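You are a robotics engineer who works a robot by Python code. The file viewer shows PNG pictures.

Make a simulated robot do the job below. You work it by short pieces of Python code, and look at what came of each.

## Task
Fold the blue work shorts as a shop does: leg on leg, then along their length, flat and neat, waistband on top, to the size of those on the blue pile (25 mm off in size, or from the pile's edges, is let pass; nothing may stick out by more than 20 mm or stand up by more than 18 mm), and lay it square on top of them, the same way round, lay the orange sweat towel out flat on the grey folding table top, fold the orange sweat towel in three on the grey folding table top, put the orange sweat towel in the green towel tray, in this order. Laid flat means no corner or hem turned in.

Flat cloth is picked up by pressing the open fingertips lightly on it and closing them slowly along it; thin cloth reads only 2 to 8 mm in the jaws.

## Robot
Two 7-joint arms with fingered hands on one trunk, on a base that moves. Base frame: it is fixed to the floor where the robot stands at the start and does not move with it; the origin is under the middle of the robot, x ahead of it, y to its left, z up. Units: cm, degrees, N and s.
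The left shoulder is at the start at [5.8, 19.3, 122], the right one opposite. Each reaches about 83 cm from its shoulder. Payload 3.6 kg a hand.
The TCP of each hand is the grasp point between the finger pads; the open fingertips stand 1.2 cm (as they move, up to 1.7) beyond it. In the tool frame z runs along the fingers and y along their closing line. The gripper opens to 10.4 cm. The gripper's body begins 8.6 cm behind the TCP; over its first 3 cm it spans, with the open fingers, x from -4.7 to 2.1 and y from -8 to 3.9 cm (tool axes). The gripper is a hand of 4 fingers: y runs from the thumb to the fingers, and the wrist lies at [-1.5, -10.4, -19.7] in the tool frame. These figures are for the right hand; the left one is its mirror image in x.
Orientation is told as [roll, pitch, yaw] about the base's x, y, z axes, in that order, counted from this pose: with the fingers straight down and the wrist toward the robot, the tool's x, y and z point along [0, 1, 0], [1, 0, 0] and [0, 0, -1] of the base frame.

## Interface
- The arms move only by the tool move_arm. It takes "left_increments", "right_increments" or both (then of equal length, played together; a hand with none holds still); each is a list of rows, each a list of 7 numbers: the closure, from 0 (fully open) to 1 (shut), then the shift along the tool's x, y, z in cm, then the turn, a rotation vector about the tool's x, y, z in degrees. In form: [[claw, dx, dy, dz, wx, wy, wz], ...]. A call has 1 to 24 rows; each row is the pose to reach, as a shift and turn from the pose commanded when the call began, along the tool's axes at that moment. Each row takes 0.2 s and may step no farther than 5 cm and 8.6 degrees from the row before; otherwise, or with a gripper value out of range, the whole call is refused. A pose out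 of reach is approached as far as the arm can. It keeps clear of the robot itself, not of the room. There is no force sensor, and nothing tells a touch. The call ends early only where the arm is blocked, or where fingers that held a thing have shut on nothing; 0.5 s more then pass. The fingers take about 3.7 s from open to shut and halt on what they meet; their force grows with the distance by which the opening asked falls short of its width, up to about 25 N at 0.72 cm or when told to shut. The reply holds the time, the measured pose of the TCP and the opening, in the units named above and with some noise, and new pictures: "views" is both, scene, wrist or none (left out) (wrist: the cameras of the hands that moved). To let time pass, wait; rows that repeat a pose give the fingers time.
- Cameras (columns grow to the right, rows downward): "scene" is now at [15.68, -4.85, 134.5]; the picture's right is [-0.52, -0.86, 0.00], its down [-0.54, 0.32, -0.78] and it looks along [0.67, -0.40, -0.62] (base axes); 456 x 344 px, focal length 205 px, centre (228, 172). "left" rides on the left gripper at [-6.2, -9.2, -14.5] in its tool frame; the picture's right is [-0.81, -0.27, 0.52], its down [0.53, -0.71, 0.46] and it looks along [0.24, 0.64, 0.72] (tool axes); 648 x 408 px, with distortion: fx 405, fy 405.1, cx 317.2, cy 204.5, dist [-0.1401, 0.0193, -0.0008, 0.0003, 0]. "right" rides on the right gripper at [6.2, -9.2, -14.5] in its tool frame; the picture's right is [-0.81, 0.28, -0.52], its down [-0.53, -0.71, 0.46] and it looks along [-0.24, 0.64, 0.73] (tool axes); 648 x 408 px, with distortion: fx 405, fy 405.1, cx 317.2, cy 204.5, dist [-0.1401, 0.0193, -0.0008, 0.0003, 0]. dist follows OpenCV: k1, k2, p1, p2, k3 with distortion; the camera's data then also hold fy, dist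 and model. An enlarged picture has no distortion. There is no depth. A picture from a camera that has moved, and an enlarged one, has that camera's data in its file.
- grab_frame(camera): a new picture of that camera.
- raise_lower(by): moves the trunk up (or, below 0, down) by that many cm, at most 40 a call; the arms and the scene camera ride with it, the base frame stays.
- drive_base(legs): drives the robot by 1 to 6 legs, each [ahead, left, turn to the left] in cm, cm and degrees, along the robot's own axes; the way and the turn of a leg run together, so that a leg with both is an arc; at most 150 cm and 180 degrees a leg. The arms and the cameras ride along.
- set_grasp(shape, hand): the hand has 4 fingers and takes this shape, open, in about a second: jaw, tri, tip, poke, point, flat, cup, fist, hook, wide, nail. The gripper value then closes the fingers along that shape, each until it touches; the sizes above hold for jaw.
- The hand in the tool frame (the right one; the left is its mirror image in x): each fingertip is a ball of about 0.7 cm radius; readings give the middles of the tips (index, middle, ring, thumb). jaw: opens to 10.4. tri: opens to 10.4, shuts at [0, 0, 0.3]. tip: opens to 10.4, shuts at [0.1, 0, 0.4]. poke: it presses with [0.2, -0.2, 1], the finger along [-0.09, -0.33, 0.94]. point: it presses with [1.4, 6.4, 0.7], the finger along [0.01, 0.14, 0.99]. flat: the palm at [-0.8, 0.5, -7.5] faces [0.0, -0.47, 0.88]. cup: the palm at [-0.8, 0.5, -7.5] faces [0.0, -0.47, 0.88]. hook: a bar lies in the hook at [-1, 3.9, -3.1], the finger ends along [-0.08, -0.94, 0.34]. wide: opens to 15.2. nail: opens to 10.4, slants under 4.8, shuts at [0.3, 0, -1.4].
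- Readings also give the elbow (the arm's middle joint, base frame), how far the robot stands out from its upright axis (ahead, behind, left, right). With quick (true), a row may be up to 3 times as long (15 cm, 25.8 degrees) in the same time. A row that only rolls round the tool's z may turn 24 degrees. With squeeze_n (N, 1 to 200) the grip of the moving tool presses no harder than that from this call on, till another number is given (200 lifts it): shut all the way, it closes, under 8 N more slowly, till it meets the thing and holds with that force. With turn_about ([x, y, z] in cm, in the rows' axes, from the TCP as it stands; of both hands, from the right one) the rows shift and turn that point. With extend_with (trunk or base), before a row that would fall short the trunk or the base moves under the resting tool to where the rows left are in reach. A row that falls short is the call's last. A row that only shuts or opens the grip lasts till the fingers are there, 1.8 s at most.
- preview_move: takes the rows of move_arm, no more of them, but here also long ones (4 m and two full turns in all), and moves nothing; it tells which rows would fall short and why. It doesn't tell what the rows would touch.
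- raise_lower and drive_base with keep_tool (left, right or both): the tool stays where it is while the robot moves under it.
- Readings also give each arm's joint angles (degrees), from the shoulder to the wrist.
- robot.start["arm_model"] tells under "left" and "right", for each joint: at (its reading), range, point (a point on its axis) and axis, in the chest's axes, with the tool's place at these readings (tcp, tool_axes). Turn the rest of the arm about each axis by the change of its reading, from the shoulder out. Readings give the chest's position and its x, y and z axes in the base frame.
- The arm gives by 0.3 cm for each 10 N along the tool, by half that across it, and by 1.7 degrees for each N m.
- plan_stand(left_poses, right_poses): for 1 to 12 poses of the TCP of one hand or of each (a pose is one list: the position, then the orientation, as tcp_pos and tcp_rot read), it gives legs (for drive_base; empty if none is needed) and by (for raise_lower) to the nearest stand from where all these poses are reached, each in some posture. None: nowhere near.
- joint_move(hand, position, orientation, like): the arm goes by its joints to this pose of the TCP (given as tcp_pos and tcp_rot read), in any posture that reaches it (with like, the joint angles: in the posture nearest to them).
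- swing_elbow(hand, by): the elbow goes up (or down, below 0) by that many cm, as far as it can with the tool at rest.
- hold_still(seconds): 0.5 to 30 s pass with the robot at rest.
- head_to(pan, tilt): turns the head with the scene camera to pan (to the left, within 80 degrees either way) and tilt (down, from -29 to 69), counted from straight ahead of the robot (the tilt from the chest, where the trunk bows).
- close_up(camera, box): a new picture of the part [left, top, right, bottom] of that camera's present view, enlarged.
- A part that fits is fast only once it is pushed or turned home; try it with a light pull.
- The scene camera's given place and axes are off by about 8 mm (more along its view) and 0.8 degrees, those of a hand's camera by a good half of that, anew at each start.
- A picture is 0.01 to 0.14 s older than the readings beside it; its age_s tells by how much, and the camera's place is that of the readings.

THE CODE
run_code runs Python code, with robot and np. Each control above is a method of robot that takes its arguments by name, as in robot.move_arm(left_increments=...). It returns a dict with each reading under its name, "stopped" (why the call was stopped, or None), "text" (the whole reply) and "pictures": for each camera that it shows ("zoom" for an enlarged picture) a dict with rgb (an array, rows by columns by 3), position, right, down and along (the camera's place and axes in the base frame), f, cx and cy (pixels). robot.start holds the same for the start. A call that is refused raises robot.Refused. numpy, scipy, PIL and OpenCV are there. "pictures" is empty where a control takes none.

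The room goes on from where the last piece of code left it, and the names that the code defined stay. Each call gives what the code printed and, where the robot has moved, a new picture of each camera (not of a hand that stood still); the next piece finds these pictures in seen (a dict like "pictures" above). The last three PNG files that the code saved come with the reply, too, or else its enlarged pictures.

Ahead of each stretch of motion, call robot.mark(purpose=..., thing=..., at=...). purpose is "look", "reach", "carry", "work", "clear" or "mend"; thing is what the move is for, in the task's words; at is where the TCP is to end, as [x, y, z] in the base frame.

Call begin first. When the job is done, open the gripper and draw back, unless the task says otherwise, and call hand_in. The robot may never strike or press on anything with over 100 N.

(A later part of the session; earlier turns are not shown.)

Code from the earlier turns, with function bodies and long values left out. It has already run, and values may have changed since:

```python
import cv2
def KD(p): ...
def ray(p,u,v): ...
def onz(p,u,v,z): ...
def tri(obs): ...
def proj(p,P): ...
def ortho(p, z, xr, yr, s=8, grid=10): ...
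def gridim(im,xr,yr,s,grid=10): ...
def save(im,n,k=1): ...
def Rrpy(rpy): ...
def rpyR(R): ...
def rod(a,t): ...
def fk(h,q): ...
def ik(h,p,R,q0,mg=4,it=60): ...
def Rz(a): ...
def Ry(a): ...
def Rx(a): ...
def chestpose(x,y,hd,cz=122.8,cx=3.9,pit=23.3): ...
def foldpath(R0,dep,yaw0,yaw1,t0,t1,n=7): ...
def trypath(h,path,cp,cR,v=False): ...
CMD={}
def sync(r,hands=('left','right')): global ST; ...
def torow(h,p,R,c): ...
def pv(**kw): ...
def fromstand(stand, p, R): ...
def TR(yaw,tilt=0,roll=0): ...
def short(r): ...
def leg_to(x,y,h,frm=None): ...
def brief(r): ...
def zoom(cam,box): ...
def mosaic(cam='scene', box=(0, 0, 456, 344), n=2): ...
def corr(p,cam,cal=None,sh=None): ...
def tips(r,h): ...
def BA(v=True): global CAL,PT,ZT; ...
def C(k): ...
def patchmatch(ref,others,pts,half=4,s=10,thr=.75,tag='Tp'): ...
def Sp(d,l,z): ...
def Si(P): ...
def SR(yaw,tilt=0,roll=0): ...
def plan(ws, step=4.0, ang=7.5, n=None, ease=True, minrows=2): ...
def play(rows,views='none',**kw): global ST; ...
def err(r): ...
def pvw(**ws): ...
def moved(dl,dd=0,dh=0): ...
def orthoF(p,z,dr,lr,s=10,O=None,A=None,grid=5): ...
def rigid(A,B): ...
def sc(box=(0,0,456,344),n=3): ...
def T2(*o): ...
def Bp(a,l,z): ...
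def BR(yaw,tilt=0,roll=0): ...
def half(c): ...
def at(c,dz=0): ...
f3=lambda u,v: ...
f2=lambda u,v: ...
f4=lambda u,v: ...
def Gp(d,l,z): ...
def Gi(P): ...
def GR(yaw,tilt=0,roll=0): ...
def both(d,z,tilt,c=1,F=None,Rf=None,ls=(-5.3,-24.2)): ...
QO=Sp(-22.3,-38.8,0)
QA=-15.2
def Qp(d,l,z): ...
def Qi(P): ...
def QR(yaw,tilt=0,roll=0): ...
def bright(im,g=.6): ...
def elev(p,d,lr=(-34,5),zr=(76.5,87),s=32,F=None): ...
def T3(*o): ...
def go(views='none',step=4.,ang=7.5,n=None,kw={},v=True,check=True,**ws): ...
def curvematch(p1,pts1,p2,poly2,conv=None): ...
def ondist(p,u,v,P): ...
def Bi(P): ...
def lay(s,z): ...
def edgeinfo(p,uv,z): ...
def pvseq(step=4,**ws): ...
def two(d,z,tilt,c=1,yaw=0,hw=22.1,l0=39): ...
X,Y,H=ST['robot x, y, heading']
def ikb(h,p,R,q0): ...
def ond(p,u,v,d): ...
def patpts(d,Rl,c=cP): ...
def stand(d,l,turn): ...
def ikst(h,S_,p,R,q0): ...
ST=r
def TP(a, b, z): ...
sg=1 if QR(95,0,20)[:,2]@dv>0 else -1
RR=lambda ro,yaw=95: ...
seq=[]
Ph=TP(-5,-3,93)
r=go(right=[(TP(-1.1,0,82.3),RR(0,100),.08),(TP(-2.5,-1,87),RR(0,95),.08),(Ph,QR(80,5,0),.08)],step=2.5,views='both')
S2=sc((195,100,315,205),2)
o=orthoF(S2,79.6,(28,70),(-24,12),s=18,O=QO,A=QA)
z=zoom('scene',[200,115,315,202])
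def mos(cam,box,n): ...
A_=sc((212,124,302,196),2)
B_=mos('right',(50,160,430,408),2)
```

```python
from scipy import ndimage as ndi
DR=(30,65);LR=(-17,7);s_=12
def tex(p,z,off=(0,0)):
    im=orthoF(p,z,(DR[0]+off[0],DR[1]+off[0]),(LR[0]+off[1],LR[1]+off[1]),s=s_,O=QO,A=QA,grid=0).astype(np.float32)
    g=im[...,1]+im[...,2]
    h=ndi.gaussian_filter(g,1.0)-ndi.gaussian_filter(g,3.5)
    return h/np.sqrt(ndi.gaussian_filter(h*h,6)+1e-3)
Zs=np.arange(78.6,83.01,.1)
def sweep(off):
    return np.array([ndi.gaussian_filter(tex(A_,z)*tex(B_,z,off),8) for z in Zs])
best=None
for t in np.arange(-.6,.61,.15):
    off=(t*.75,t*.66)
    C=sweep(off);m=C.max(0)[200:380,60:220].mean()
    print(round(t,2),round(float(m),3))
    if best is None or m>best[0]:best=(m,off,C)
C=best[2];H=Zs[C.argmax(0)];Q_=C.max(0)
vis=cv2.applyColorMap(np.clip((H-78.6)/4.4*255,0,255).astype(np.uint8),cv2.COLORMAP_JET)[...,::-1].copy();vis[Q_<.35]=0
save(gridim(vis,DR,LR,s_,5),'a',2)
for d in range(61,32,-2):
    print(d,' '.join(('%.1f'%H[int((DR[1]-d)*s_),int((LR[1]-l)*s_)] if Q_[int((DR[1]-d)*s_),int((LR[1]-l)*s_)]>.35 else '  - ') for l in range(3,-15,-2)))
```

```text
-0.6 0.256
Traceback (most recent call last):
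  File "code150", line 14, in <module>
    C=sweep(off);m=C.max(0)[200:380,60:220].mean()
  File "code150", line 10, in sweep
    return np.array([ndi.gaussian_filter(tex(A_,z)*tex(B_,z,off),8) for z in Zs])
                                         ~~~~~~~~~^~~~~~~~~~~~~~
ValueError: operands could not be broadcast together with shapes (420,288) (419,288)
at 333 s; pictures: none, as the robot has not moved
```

```python
def tex(p,z,off=(0,0)):
    im=orthoF(p,z,(DR[0]+off[0]-.01,DR[1]+off[0]),(LR[0]+off[1]-.01,LR[1]+off[1]),s=s_,O=QO,A=QA,grid=0).astype(np.float32)[:420,:288]
    g=im[...,1]+im[...,2]
    h=ndi.gaussian_filter(g,1.0)-ndi.gaussian_filter(g,3.5)
    return h/np.sqrt(ndi.gaussian_filter(h*h,6)+1e-3)
best=None
for t in np.arange(-.6,.61,.15):
    off=(t*.75,t*.66)
    C=sweep(off);m=C.max(0)[200:380,60:220].mean()
    print(round(t,2),round(float(m),3))
    if best is None or m>best[0]:best=(m,off,C)
C=best[2];H=Zs[C.argmax(0)];Q_=C.max(0)
vis=cv2.applyColorMap(np.clip((H-78.6)/4.4*255,0,255).astype(np.uint8),cv2.COLORMAP_JET)[...,::-1].copy();vis[Q_<.35]=0
save(gridim(vis,DR,LR,s_,5),'a',2)
for d in range(61,32,-2):
    print(d,' '.join(('%.1f'%H[int((DR[1]-d)*s_),int((LR[1]-l)*s_)] if Q_[int((DR[1]-d)*s_),int((LR[1]-l)*s_)]>.35 else '  - ') for l in range(3,-15,-2)))
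```

```text
-0.6 0.256
-0.45 0.264
-0.3 0.312
-0.15 0.491
0.0 0.391
0.15 0.271
0.3 0.265
0.45 0.263
0.6 0.262
61   -    -    -    -  80.2   -    -    -    - 
59   -  79.3   -    -    -  81.3   -    -    - 
57   -    -    -    -    -    -    -  81.8   - 
55   -    -    -    -    -    -    -    -    - 
53   -    -    -    -    -    -    -    -    - 
51 82.7 80.2   -    -    -  81.9   -    -    - 
49 82.4 80.0 79.9   -    -    -    -    -    - 
47 81.8 80.0 79.8   -  79.9 79.7   -    -    - 
45 81.8 79.9 79.9 81.1   -  79.7 79.8   -    - 
43 83.0 80.0   -  81.9   -  79.7 79.8 80.2 79.9
41   -  82.4 80.0 80.3 79.8 79.7 79.7 80.1 79.9
39   -  82.5 80.1 80.3 80.4 79.8 79.7 79.9 80.2
37 79.7 82.4 80.2 80.6 80.5 79.9 79.8 79.8 80.1
35 79.5 82.1   -  80.8   -  80.1 79.9   -    - 
33   -  82.1   -    -  79.7 79.6 79.4   -    -
at 333 s; pictures: a.png
```

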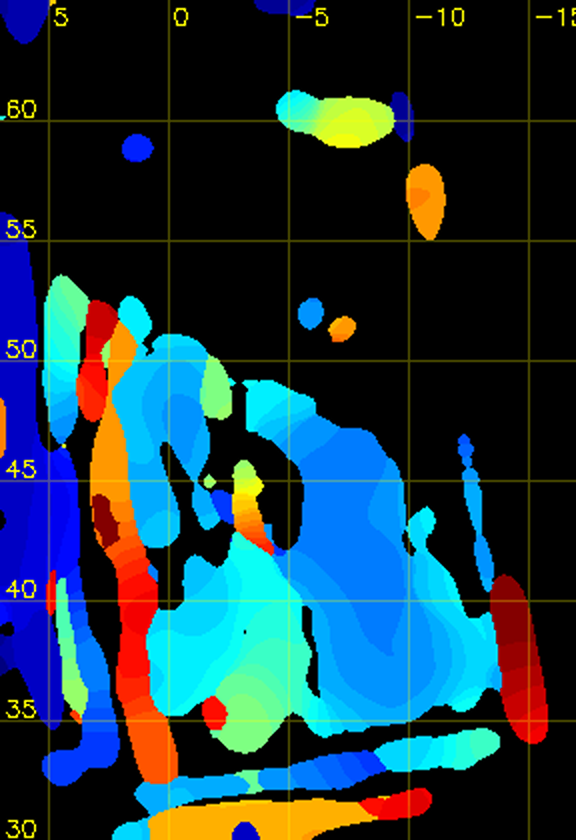

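```python
def pose_idx(Pi,c,dzth,ro,yaw=95):
    # TCP pose that puts the index ball at Pi and the thumb ball dzth higher
    oi=np.array([.6,half(c),.38]);ot=np.array([.05,-half(c),.3])
    best=None
    for tl in np.arange(-12,12,.05):
        R=QR(yaw,tl,ro*sg);e=abs((R@(ot-oi))[2]-dzth)
        if best is None or e<best[0]:best=(e,R)
    R=best[1];return (Pi-R@oi,R,float(c))
for ro in (30,36,42):
    a=pose_idx(Qp(57.3,-1.3,80.05),.68,.35,ro);b=pose_idx(Qp(57.5,.6,80.0),.02,.15,ro)
    print(ro,pvw(right=[a,b])[:80],ikb('right',a[0],a[1],ST['right_joint angles']),ikb('right',b[0],b[1],ST['right_joint angles']))
    for w in (a,b):print('  thumb',Qi(w[0]+w[1]@[.05,-half(w[2]),.3]).round(1),'cam',Qi(w[0]+w[1]@[6.2,-9.2,-14.5]).round(1),'wrist',Qi(w[0]+w[1]@[-1.5,-10.4,-19.7]).round(0))
```

```text
30 OK (array([ 103.,   45.,  -59.,   29.,  111.,  -62., -111.]), np.float64(0.02), array([ 21., -15., 102.])) (array([ 107.,   39.,  -58.,   11.,  113.,  -67., -122.]), np.float64(0.09), array([ 23., -12., 103.]))
  thumb [58.2 -6.  80.4] cam [ 46.1 -13.9  90.1] wrist [ 50. -15.  99.]
  thumb [ 58.9 -11.   80.2] cam [ 46.6 -15.6  89.8] wrist [ 51. -17.  98.]
36 OK (array([  97.,   51.,  -58.,   43.,  114.,  -53., -110.]), np.float64(0.0), array([ 20., -19., 101.])) (array([  98.,   50.,  -57.,   37.,  116.,  -56., -115.]), np.float64(0.01), array([ 20., -18., 101.]))
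  thumb [58.1 -6.  80.4] cam [ 45.1 -14.1  88.7] wrist [ 48. -15.  97.]
  thumb [ 58.9 -11.   80.2] cam [ 45.6 -15.7  88.4] wrist [ 49. -17.  97.]
42 OK (array([  92.,   55.,  -57.,   51.,  116.,  -45., -113.]), np.float64(0.0), array([ 18., -21., 100.])) (array([  92.,   55.,  -56.,   47.,  118.,  -47., -117.]), np.float64(0.0), array([ 19., -21., 100.]))
  thumb [58.1 -6.  80.4] cam [ 44.3 -14.2  87.2] wrist [ 47. -15.  96.]
  thumb [ 58.9 -11.   80.2] cam [ 44.8 -15.8  87. ] wrist [ 47. -17.  96.]
at 333 s; pictures: scene
```

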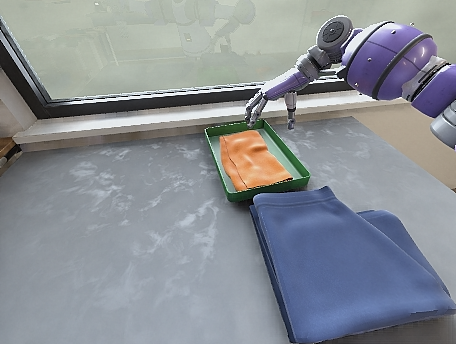

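```python
ro=34;yw=93;cA=.78
I0=Qp(56.6,-1.0,80.02);I1=Qp(56.5,0.8,80.0)
a0=pose_idx(I0,cA,.5,ro,yw)
robot.mark(purpose='work',thing='orange sweat towel',at=list(map(float,pose_idx(I1,.02,.15,ro,yw)[0])))
r=go(right=[(Qp(51,-5,88),RR(22,89),.55),(a0[0]+[0,0,3],a0[1],cA)],step=1.6,ang=4,v=False)
seq=[(a0[0]+[0,0,1.4],a0[1],cA),(a0[0]+[0,0,.4],a0[1],cA),a0]
seq+=[pose_idx(I0+(I1-I0)*t,cA-.13*t,.5,ro,yw) for t in (.25,.5,.75,1)]
r=play({'right':seq},views='both');brief(r);err(r)
z=zoom('scene',[200,115,315,202]);save(z['rgb'],'b',2)
```

```text
t 338.1 stop None base [28.68, -16.8, 10.2] chest [35.23, -15.41, 109.93] 33.3
  left [61.55, 19.29, 97.09] [0.1, -10.2, -29.8] gap 7.33 q [109.7, 107.2, -66.2, 132.6, 112.8, -49.5, -17.3] elb [22.1, 32.9, 111.5]
  right [104.12, -46.19, 80.84] [-34.3, 1.6, 77.9] gap 4.02 q [98.8, 52.7, -63.8, 50.4, 109.1, -49.3, -99.4] elb [63.6, -53.6, 101.3]
  ! right joints allow a turn about the tool's z of: [30.0, -30.0]
   left err [-0.03  0.01 -0.02] rot [0. 0. 0.] gap 7.33 tipz [97.51 97.51 97.83 95.99] [[-0.6, 4.29, 0.34], [1.1, 4.28, 0.35], [2.82, 4.36, 0.04], [0.0, -4.43, 0.32]]
   right err [0.02 0.03 0.13] rot [-0.3 -0.3  0.1] gap 4.02 tipz [80.09 81.04 82.35 80.69] [[0.56, 2.82, 0.43], [-1.17, 2.42, 0.48], [-2.84, 2.62, 0.02], [-0.06, -2.85, 0.32]]
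at 338 s; pictures: scene, right, b.png
```

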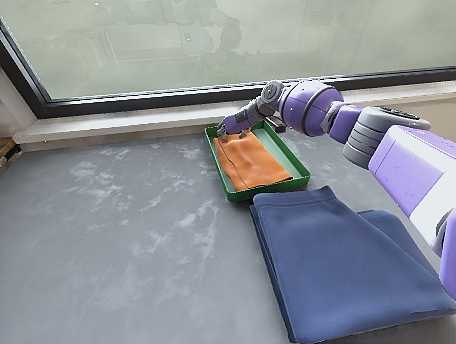

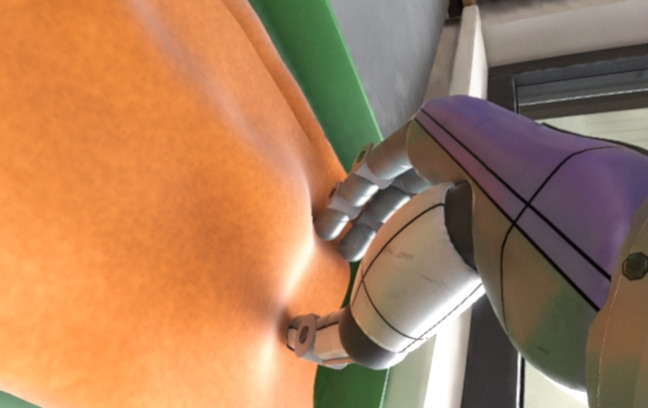

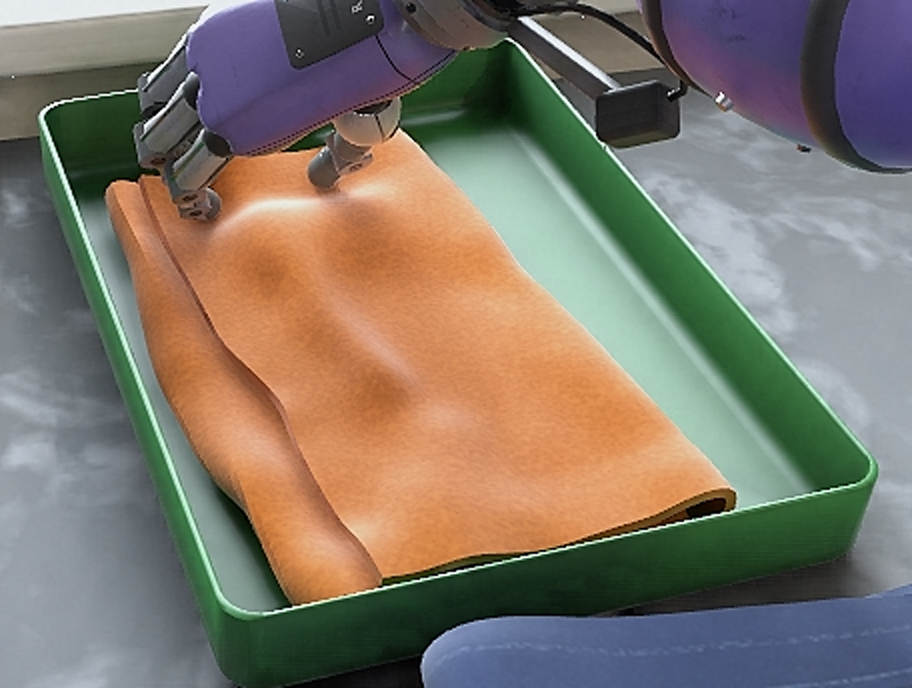

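```python
I2=Qp(56.5,0.7,79.97)
seq=[pose_idx(I2,.61,.25,ro,yw)]+[pose_idx(I2,c,.15,ro,yw) for c in np.linspace(.56,.06,12)]
print(pvw(right=seq[::3]))
r=play({'right':seq},views='both');brief(r);err(r)
z=zoom('scene',[200,115,315,202]);save(z['rgb'],'b',2)
```

```text
OK
t 341.2 stop None base [28.68, -16.8, 10.2] chest [35.24, -15.41, 109.92] 33.3
  left [61.56, 19.29, 97.09] [0.1, -10.2, -29.8] gap 7.33 q [109.7, 107.2, -66.2, 132.6, 112.8, -49.5, -17.3] elb [22.1, 32.9, 111.5]
  right [103.46, -49.28, 80.6] [-33.9, -1.3, 78.0] gap 9.47 q [96.6, 53.2, -59.0, 44.5, 114.2, -53.4, -107.5] elb [63.2, -53.9, 100.9]
  ! right joints allow a turn about the tool's z of: [40.0, -20.0]
   left err [-0.02  0.01 -0.02] rot [0. 0. 0.] gap 7.33 tipz [97.51 97.51 97.83 95.99] [[-0.6, 4.29, 0.34], [1.1, 4.28, 0.35], [2.82, 4.36, 0.04], [0.0, -4.43, 0.32]]
   right err [0.04 0.06 0.09] rot [0.2 0.1 0.2] gap 9.47 tipz [80.18 80.92 82.16 80.21] [[0.64, 5.77, 0.23], [-1.0, 5.57, 0.44], [-2.81, 5.55, 0.16], [0.16, -5.91, 0.2]]
at 341 s; pictures: scene, right, b.png
```

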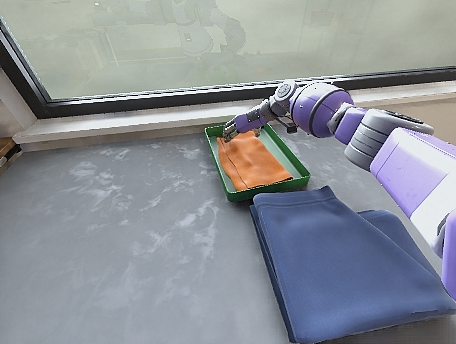

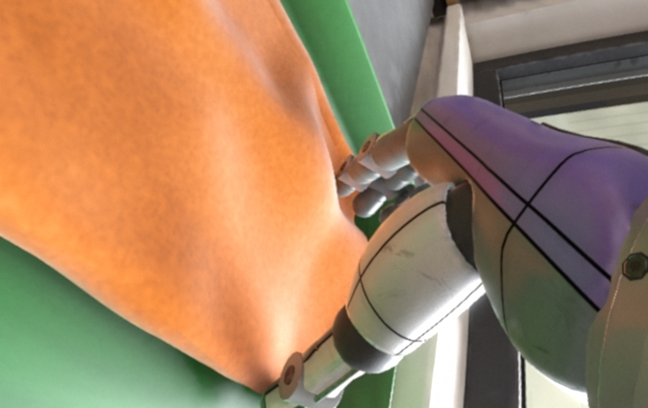

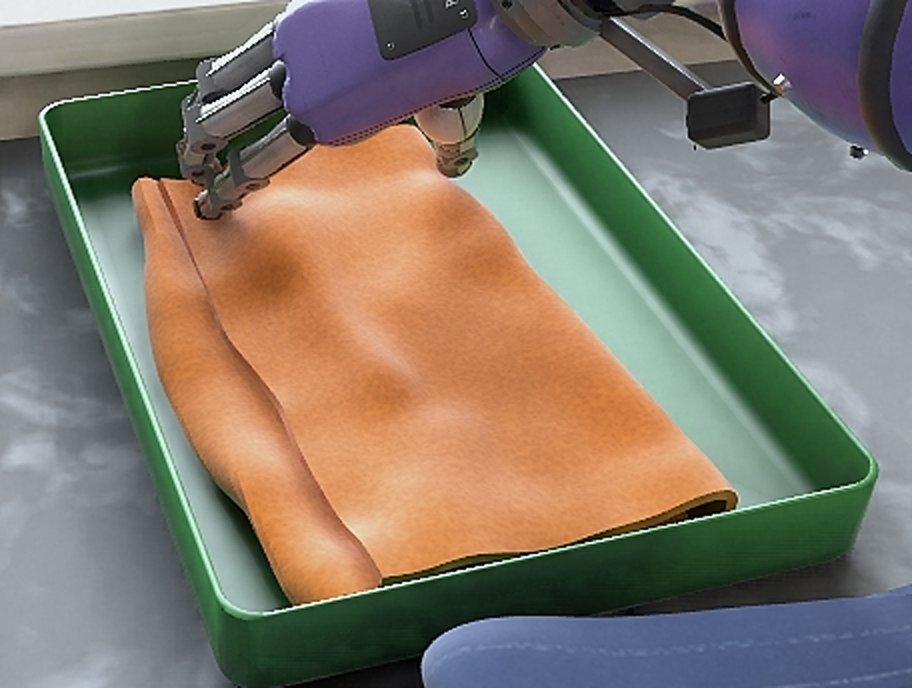

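```python
pc,Rc=CMD['right']
Ph=Qp(51,-10,94)
robot.mark(purpose='clear',thing='orange sweat towel',at=list(map(float,Ph)))
r=go(right=[(pc+[0,0,2.5],Rc,.06),(Qp(54.5,-6.5,88),RR(33,92),.06),(Ph,RR(30,90),.06)],step=2.5,views='both')
A_=sc((208,120,308,198),2)
o=orthoF(A_,79.7,(28,70),(-24,12),s=18,O=QO,A=QA);save(o,'a')
z=zoom('scene',[200,115,315,202]);save(z['rgb'],'b',2)
```

```text
t 343.5 stop None base [28.68, -16.8, 10.2] chest [35.24, -15.42, 109.98] 33.3
  left [61.56, 19.28, 97.09] [0.1, -10.2, -29.8] gap 7.33 q [109.7, 107.2, -66.3, 132.6, 112.8, -49.4, -17.3] elb [22.1, 32.9, 111.6]
  right [96.25, -52.59, 94.05] [-30.3, 0.1, 75.2] gap 9.68 q [106.6, 72.8, -60.9, 71.1, 108.8, -63.1, -83.5] elb [56.7, -60.7, 106.9]
  ! right joints allow a turn about the tool's z of: [40.0, -110.0]
   left err [-0.02  0.   -0.02] rot [0. 0. 0.] gap 7.33 tipz [97.51 97.51 97.83 95.99] [[-0.6, 4.29, 0.34], [1.1, 4.28, 0.35], [2.82, 4.36, 0.04], [0.0, -4.43, 0.32]]
   right err [0.03 0.07 0.05] rot [-0.2 -0.3  0.4] gap 9.68 tipz [93.29 94.16 95.32 93.83] [[0.61, 5.12, 0.51], [-1.0, 5.57, 0.44], [-2.81, 5.55, 0.16], [0.01, -5.7, 0.26]]
at 344 s; pictures: scene, right, a.png, b.png
```

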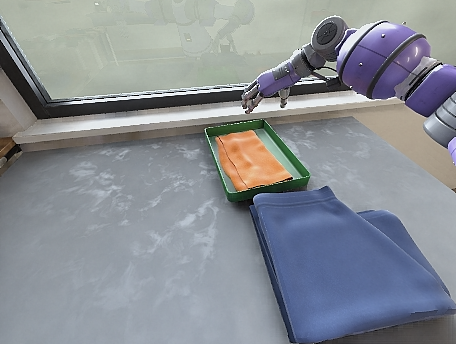

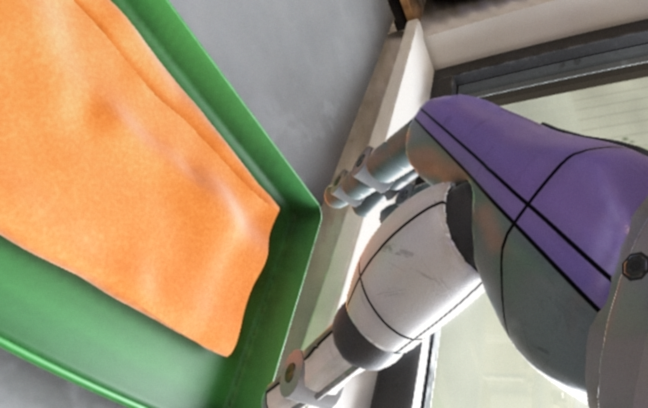

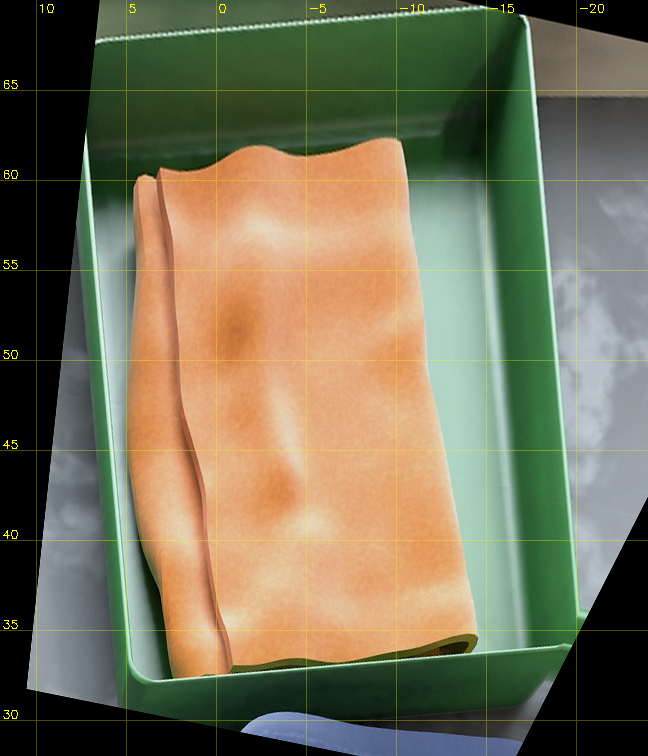

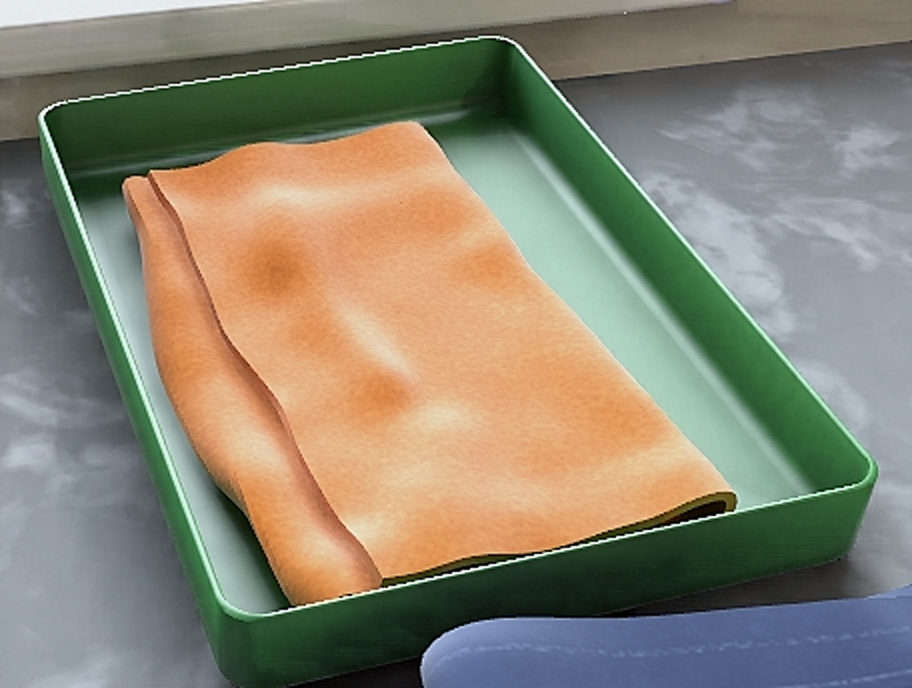

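```python
A_=sc((208,124,300,196),2)
B_=mos('right',(0,0,330,380),2)
best=None
for t in np.arange(-.45,.46,.1):
    off=(t*.75,t*.66)
    C=sweep(off);m=C.max(0)[60:280,60:200].mean()
    if best is None or m>best[0]:best=(m,off,C)
print(best[:2])
C=best[2];H=Zs[C.argmax(0)];Q_=C.max(0)
vis=cv2.applyColorMap(np.clip((H-78.6)/4.4*255,0,255).astype(np.uint8),cv2.COLORMAP_JET)[...,::-1].copy();vis[Q_<.3]=0
save(gridim(vis,DR,LR,s_,5),'a',2)
for d in range(61,38,-2):
    print(d,' '.join(('%.1f'%H[int((DR[1]-d)*s_),int((LR[1]-l)*s_)] if Q_[int((DR[1]-d)*s_),int((LR[1]-l)*s_)]>.3 else '  - ') for l in range(1,-13,-1)))
z3=zoom('right',[90,130,340,380]);save(z3['rgb'],'b',1.5)
```

```text
(np.float32(0.5210093), (np.float64(-0.11249999999999993), np.float64(-0.09899999999999995)))
61   -  79.7   -    -    -  80.4 80.2 80.2 80.2 80.4 80.5 80.1 80.0   - 
59   -    -  80.9 80.9   -    -  80.2 80.1 80.2 80.3 82.6 82.6 79.9   - 
57 80.2   -  81.5 80.7 80.5 80.2 80.1 80.0 80.0 80.1 80.3 79.9 78.8   - 
55   -  80.4 81.0 80.9 80.8 80.3 80.2 80.1 80.0 80.1 80.2 80.3   -  79.0
53 80.2 80.1 80.9 81.0   -  80.1 80.0 79.9 79.9 79.9 80.0 80.2   -  79.0
51 80.1 80.1 80.7   -  80.5 79.9 79.8 79.8 79.8 79.8 79.9 80.1   -  78.7
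49 79.9 79.9 80.4 81.6 81.5 81.4 79.8 79.8 79.7 79.7 79.8 79.9   -    - 
47 79.9 79.9 79.9 80.2 80.3   -  79.8 79.7 79.7 79.7 79.8 79.8 80.0   - 
45 79.9 79.9 79.9   -  81.2   -    -  79.7 79.7 79.7 79.8 79.9 80.1   - 
43 80.0 79.9 79.9 83.0 81.6 81.8 79.8 79.7 79.7 79.7 79.7 80.0 80.1 80.3
41 79.9 80.0 80.0 80.0 80.1 80.1 79.9 79.8 79.7 79.7 79.7 79.8   -    - 
39 80.1 80.1 80.1 80.1 80.2 80.3 80.3 79.9 79.8 79.7 79.7   -    -    -
at 344 s; pictures: a.png, b.png
```

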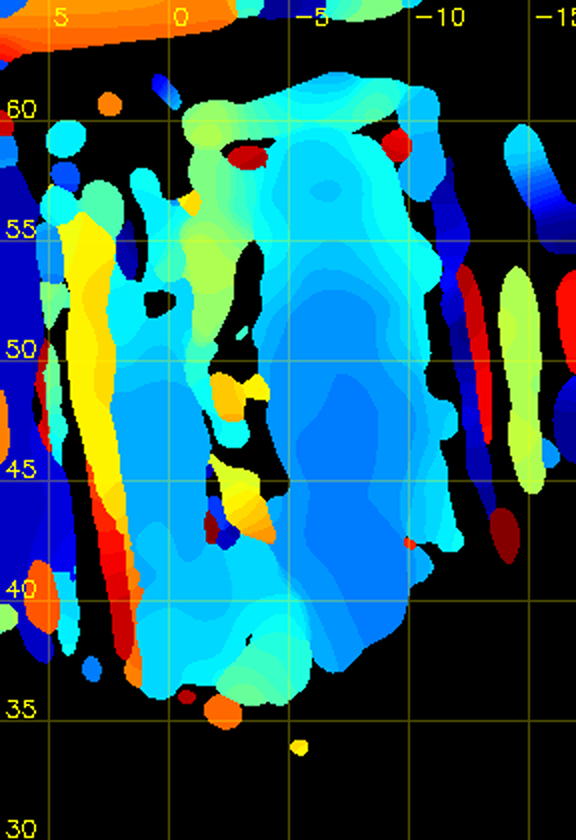

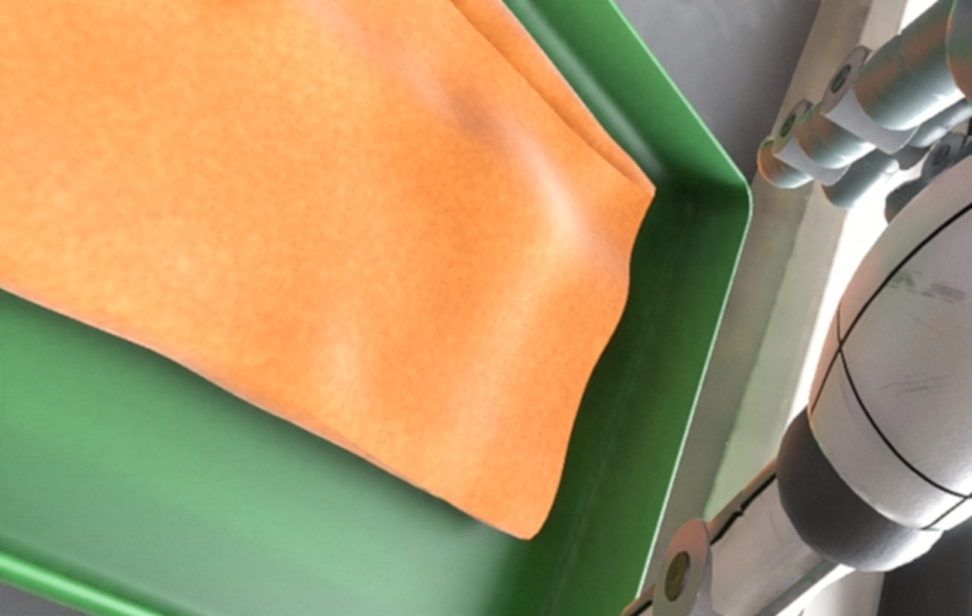

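```python
oa=orthoF(A_,79.7,(30,65),(-17,9),s=22,O=QO,A=QA)
wr=corr(robot.grab_frame(camera='right')['pictures']['right'],'right')
ob=orthoF(wr,79.7,(30,65),(-17,9),s=22,O=QO,A=QA)
save(np.hstack([oa,ob]),'a')
print(Qi(A_['position']),Qi(wr['position']))
def edge(p,d):
    ls=np.arange(8,-3,-.05);P=np.array([Qp(d,l,79.7) for l in ls]);uv=proj(p,P)
    im=p['rgb'].astype(float)
    if uv[:,1].min()<0 and uv[:,1].max()<0:return None
    v=np.array([im[int(np.clip(y,0,im.shape[0]-1)),int(np.clip(x,0,im.shape[1]-1))] for x,y in uv])
    ok=(v[:,0]>v[:,1]*1.15)&(uv[:,1]>=0)
    return ls[np.argmax(ok)]
cw=Qi(wr['position']);cs_=Qi(A_['position'])
for d in range(38,61,2):
    ea,eb=edge(A_,d),edge(wr,d)
    k=(eb-cw[1])/(cw[2]-79.7);ka=(ea-cs_[1])/(cs_[2]-79.7)
    # round fold of radius rho, centre (lc,zc)
    out=[]
    for rho in (.6,.9):
        M=np.array([[1,ka],[1,k]]);b=np.array([ea-rho*np.hypot(1,ka),eb-rho*np.hypot(1,k)]);lc,h=np.linalg.solve(M,b);out.append(round(79.7+h+rho,1))
    print(d,round(ea,1),round(eb,1),out)
z2=zoom('scene',[214,150,262,196]);save(z2['rgb'],'b',2)
```

```text
[ -4.36035805  10.70400256 120.84543989] [ 37.91526978 -19.75446268 103.39234929]
38 3.2 3.2 [np.float64(80.1), np.float64(80.3)]
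40 4.1 3.2 [np.float64(79.3), np.float64(79.5)]
42 4.5 3.4 [np.float64(79.1), np.float64(79.3)]
44 4.8 3.5 [np.float64(78.9), np.float64(79.1)]
46 4.9 3.8 [np.float64(79.1), np.float64(79.3)]
48 4.9 4.1 [np.float64(79.4), np.float64(79.6)]
50 4.7 4.2 [np.float64(79.6), np.float64(79.8)]
52 4.6 4.3 [np.float64(79.9), np.float64(80.1)]
54 4.4 4.3 [np.float64(80.0), np.float64(80.2)]
56 4.4 4.5 [np.float64(80.2), np.float64(80.4)]
58 4.5 4.9 [np.float64(80.4), np.float64(80.6)]
60 4.4 4.9 [np.float64(80.5), np.float64(80.7)]
at 344 s; pictures: a.png, b.png
```

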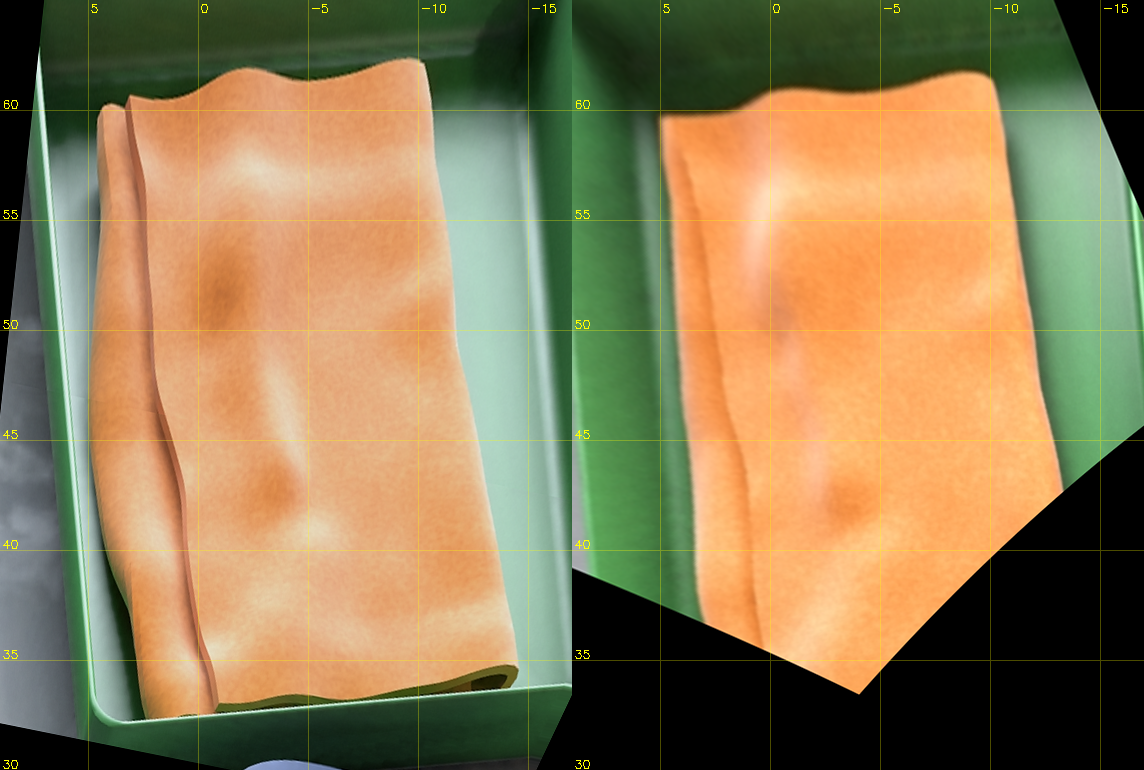

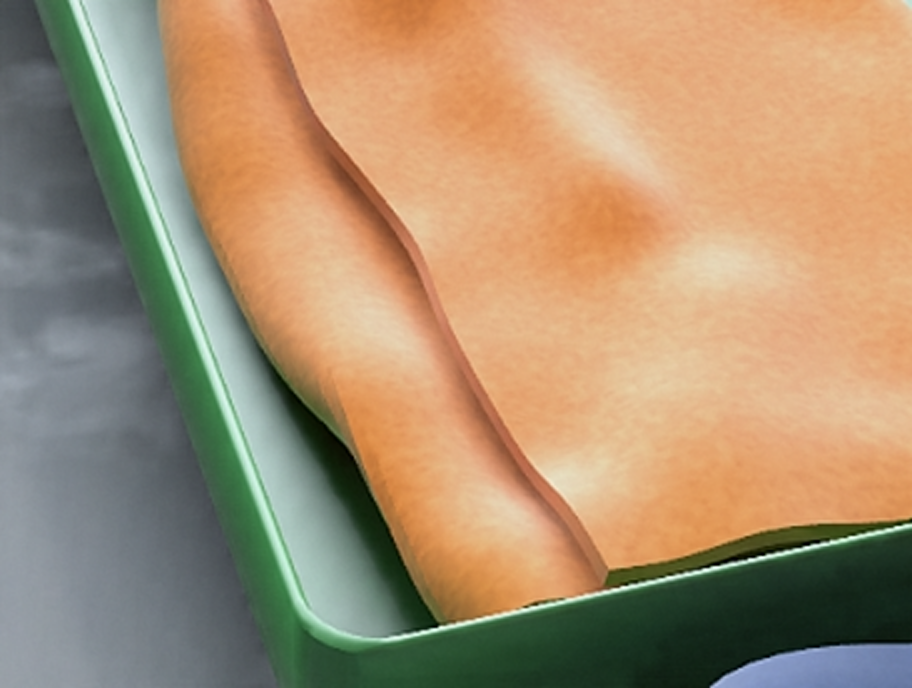

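```python
Pe=Qp(33,-17,104);Re=QR(45,15,0)
W=[(Qp(44,-13,100),QR(72,6,15*sg),0.),(Pe,Re,0.)]
print(pvseq(right=W),ikb('right',Pe,Re,ST['right_joint angles']))
robot.mark(purpose='clear',thing='orange sweat towel',at=list(map(float,Pe)))
pl_,Rl_=CMD['left']
r=go(right=W,left=[(pl_,Rl_,.1),(pl_,Rl_,0.)],step=3,views='both',kw=dict(squeeze_n=200))
z=zoom('scene',[190,100,456,344]);save(z['rgb'],'b',2)
```

```text
OK (array([106., 113., -58., 108., 122., -55., -26.]), np.float64(0.0), array([ -3., -37., 113.]))
t 345.7 stop None base [28.68, -16.8, 10.2] chest [35.23, -15.42, 110.04] 33.2
  left [61.56, 19.28, 97.08] [0.1, -10.2, -29.8] gap 9.92 q [109.6, 107.2, -66.4, 132.6, 112.7, -49.3, -17.3] elb [22.1, 32.9, 111.6]
  right [76.97, -54.64, 103.99] [-0.2, -15.1, 30.1] gap 9.91 q [114.2, 111.4, -62.9, 108.6, 118.4, -57.7, -23.6] elb [36.9, -65.1, 111.7]
  ! left joints allow a turn about the tool's z of: [190.0, -30.0]
  ! right joints allow a turn about the tool's z of: [100.0, -80.0]
   left err [-0.02  0.   -0.03] rot [-0. -0. -0.] gap 9.92 tipz [97.8  97.73 98.   95.79] [[-0.6, 5.86, 0.32], [1.11, 5.81, 0.39], [2.71, 5.86, 0.12], [-0.02, -5.98, 0.23]]
   right err [-0.04  0.06 -0.01] rot [-0.1 -0.2  0.2] gap 9.91 tipz [105.19 105.13 105.4  102.23] [[0.61, 5.83, 0.33], [-1.08, 5.92, 0.42], [-2.69, 5.9, 0.14], [-0.03, -5.93, 0.22]]
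at 346 s; pictures: scene, right, left, b.png
```

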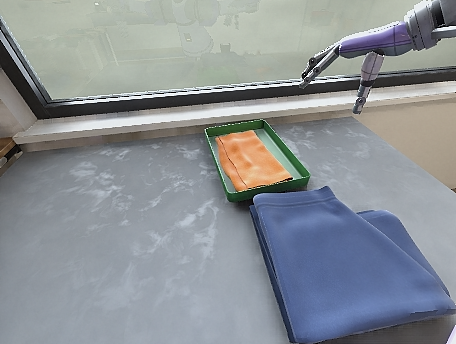

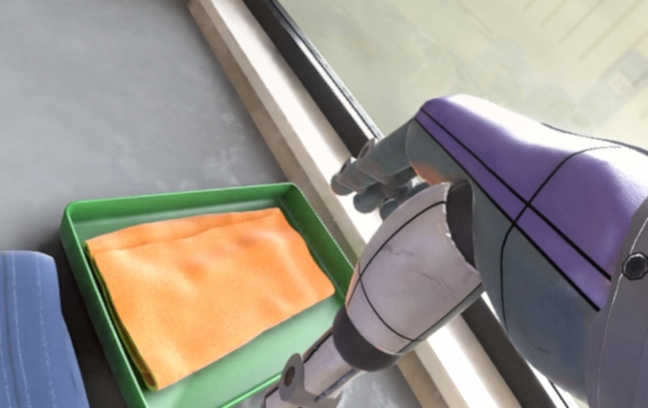

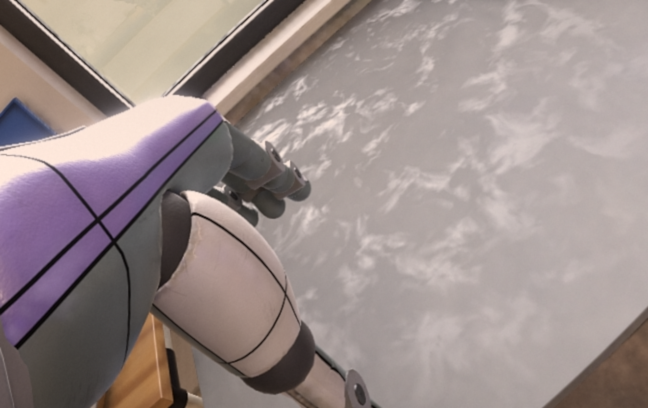

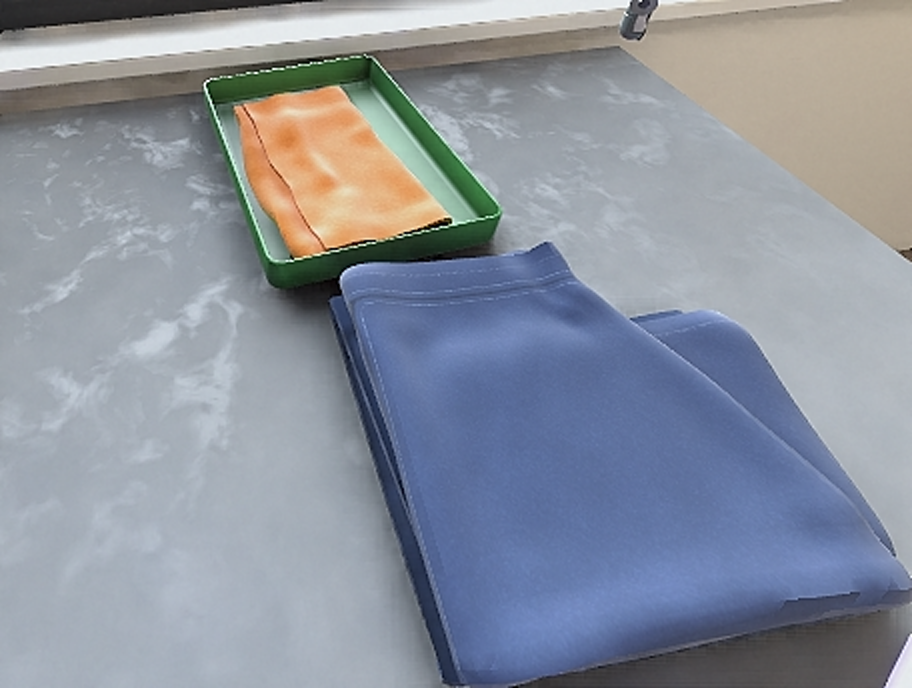

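Request:
hand_in()

```text
Handed in.
```

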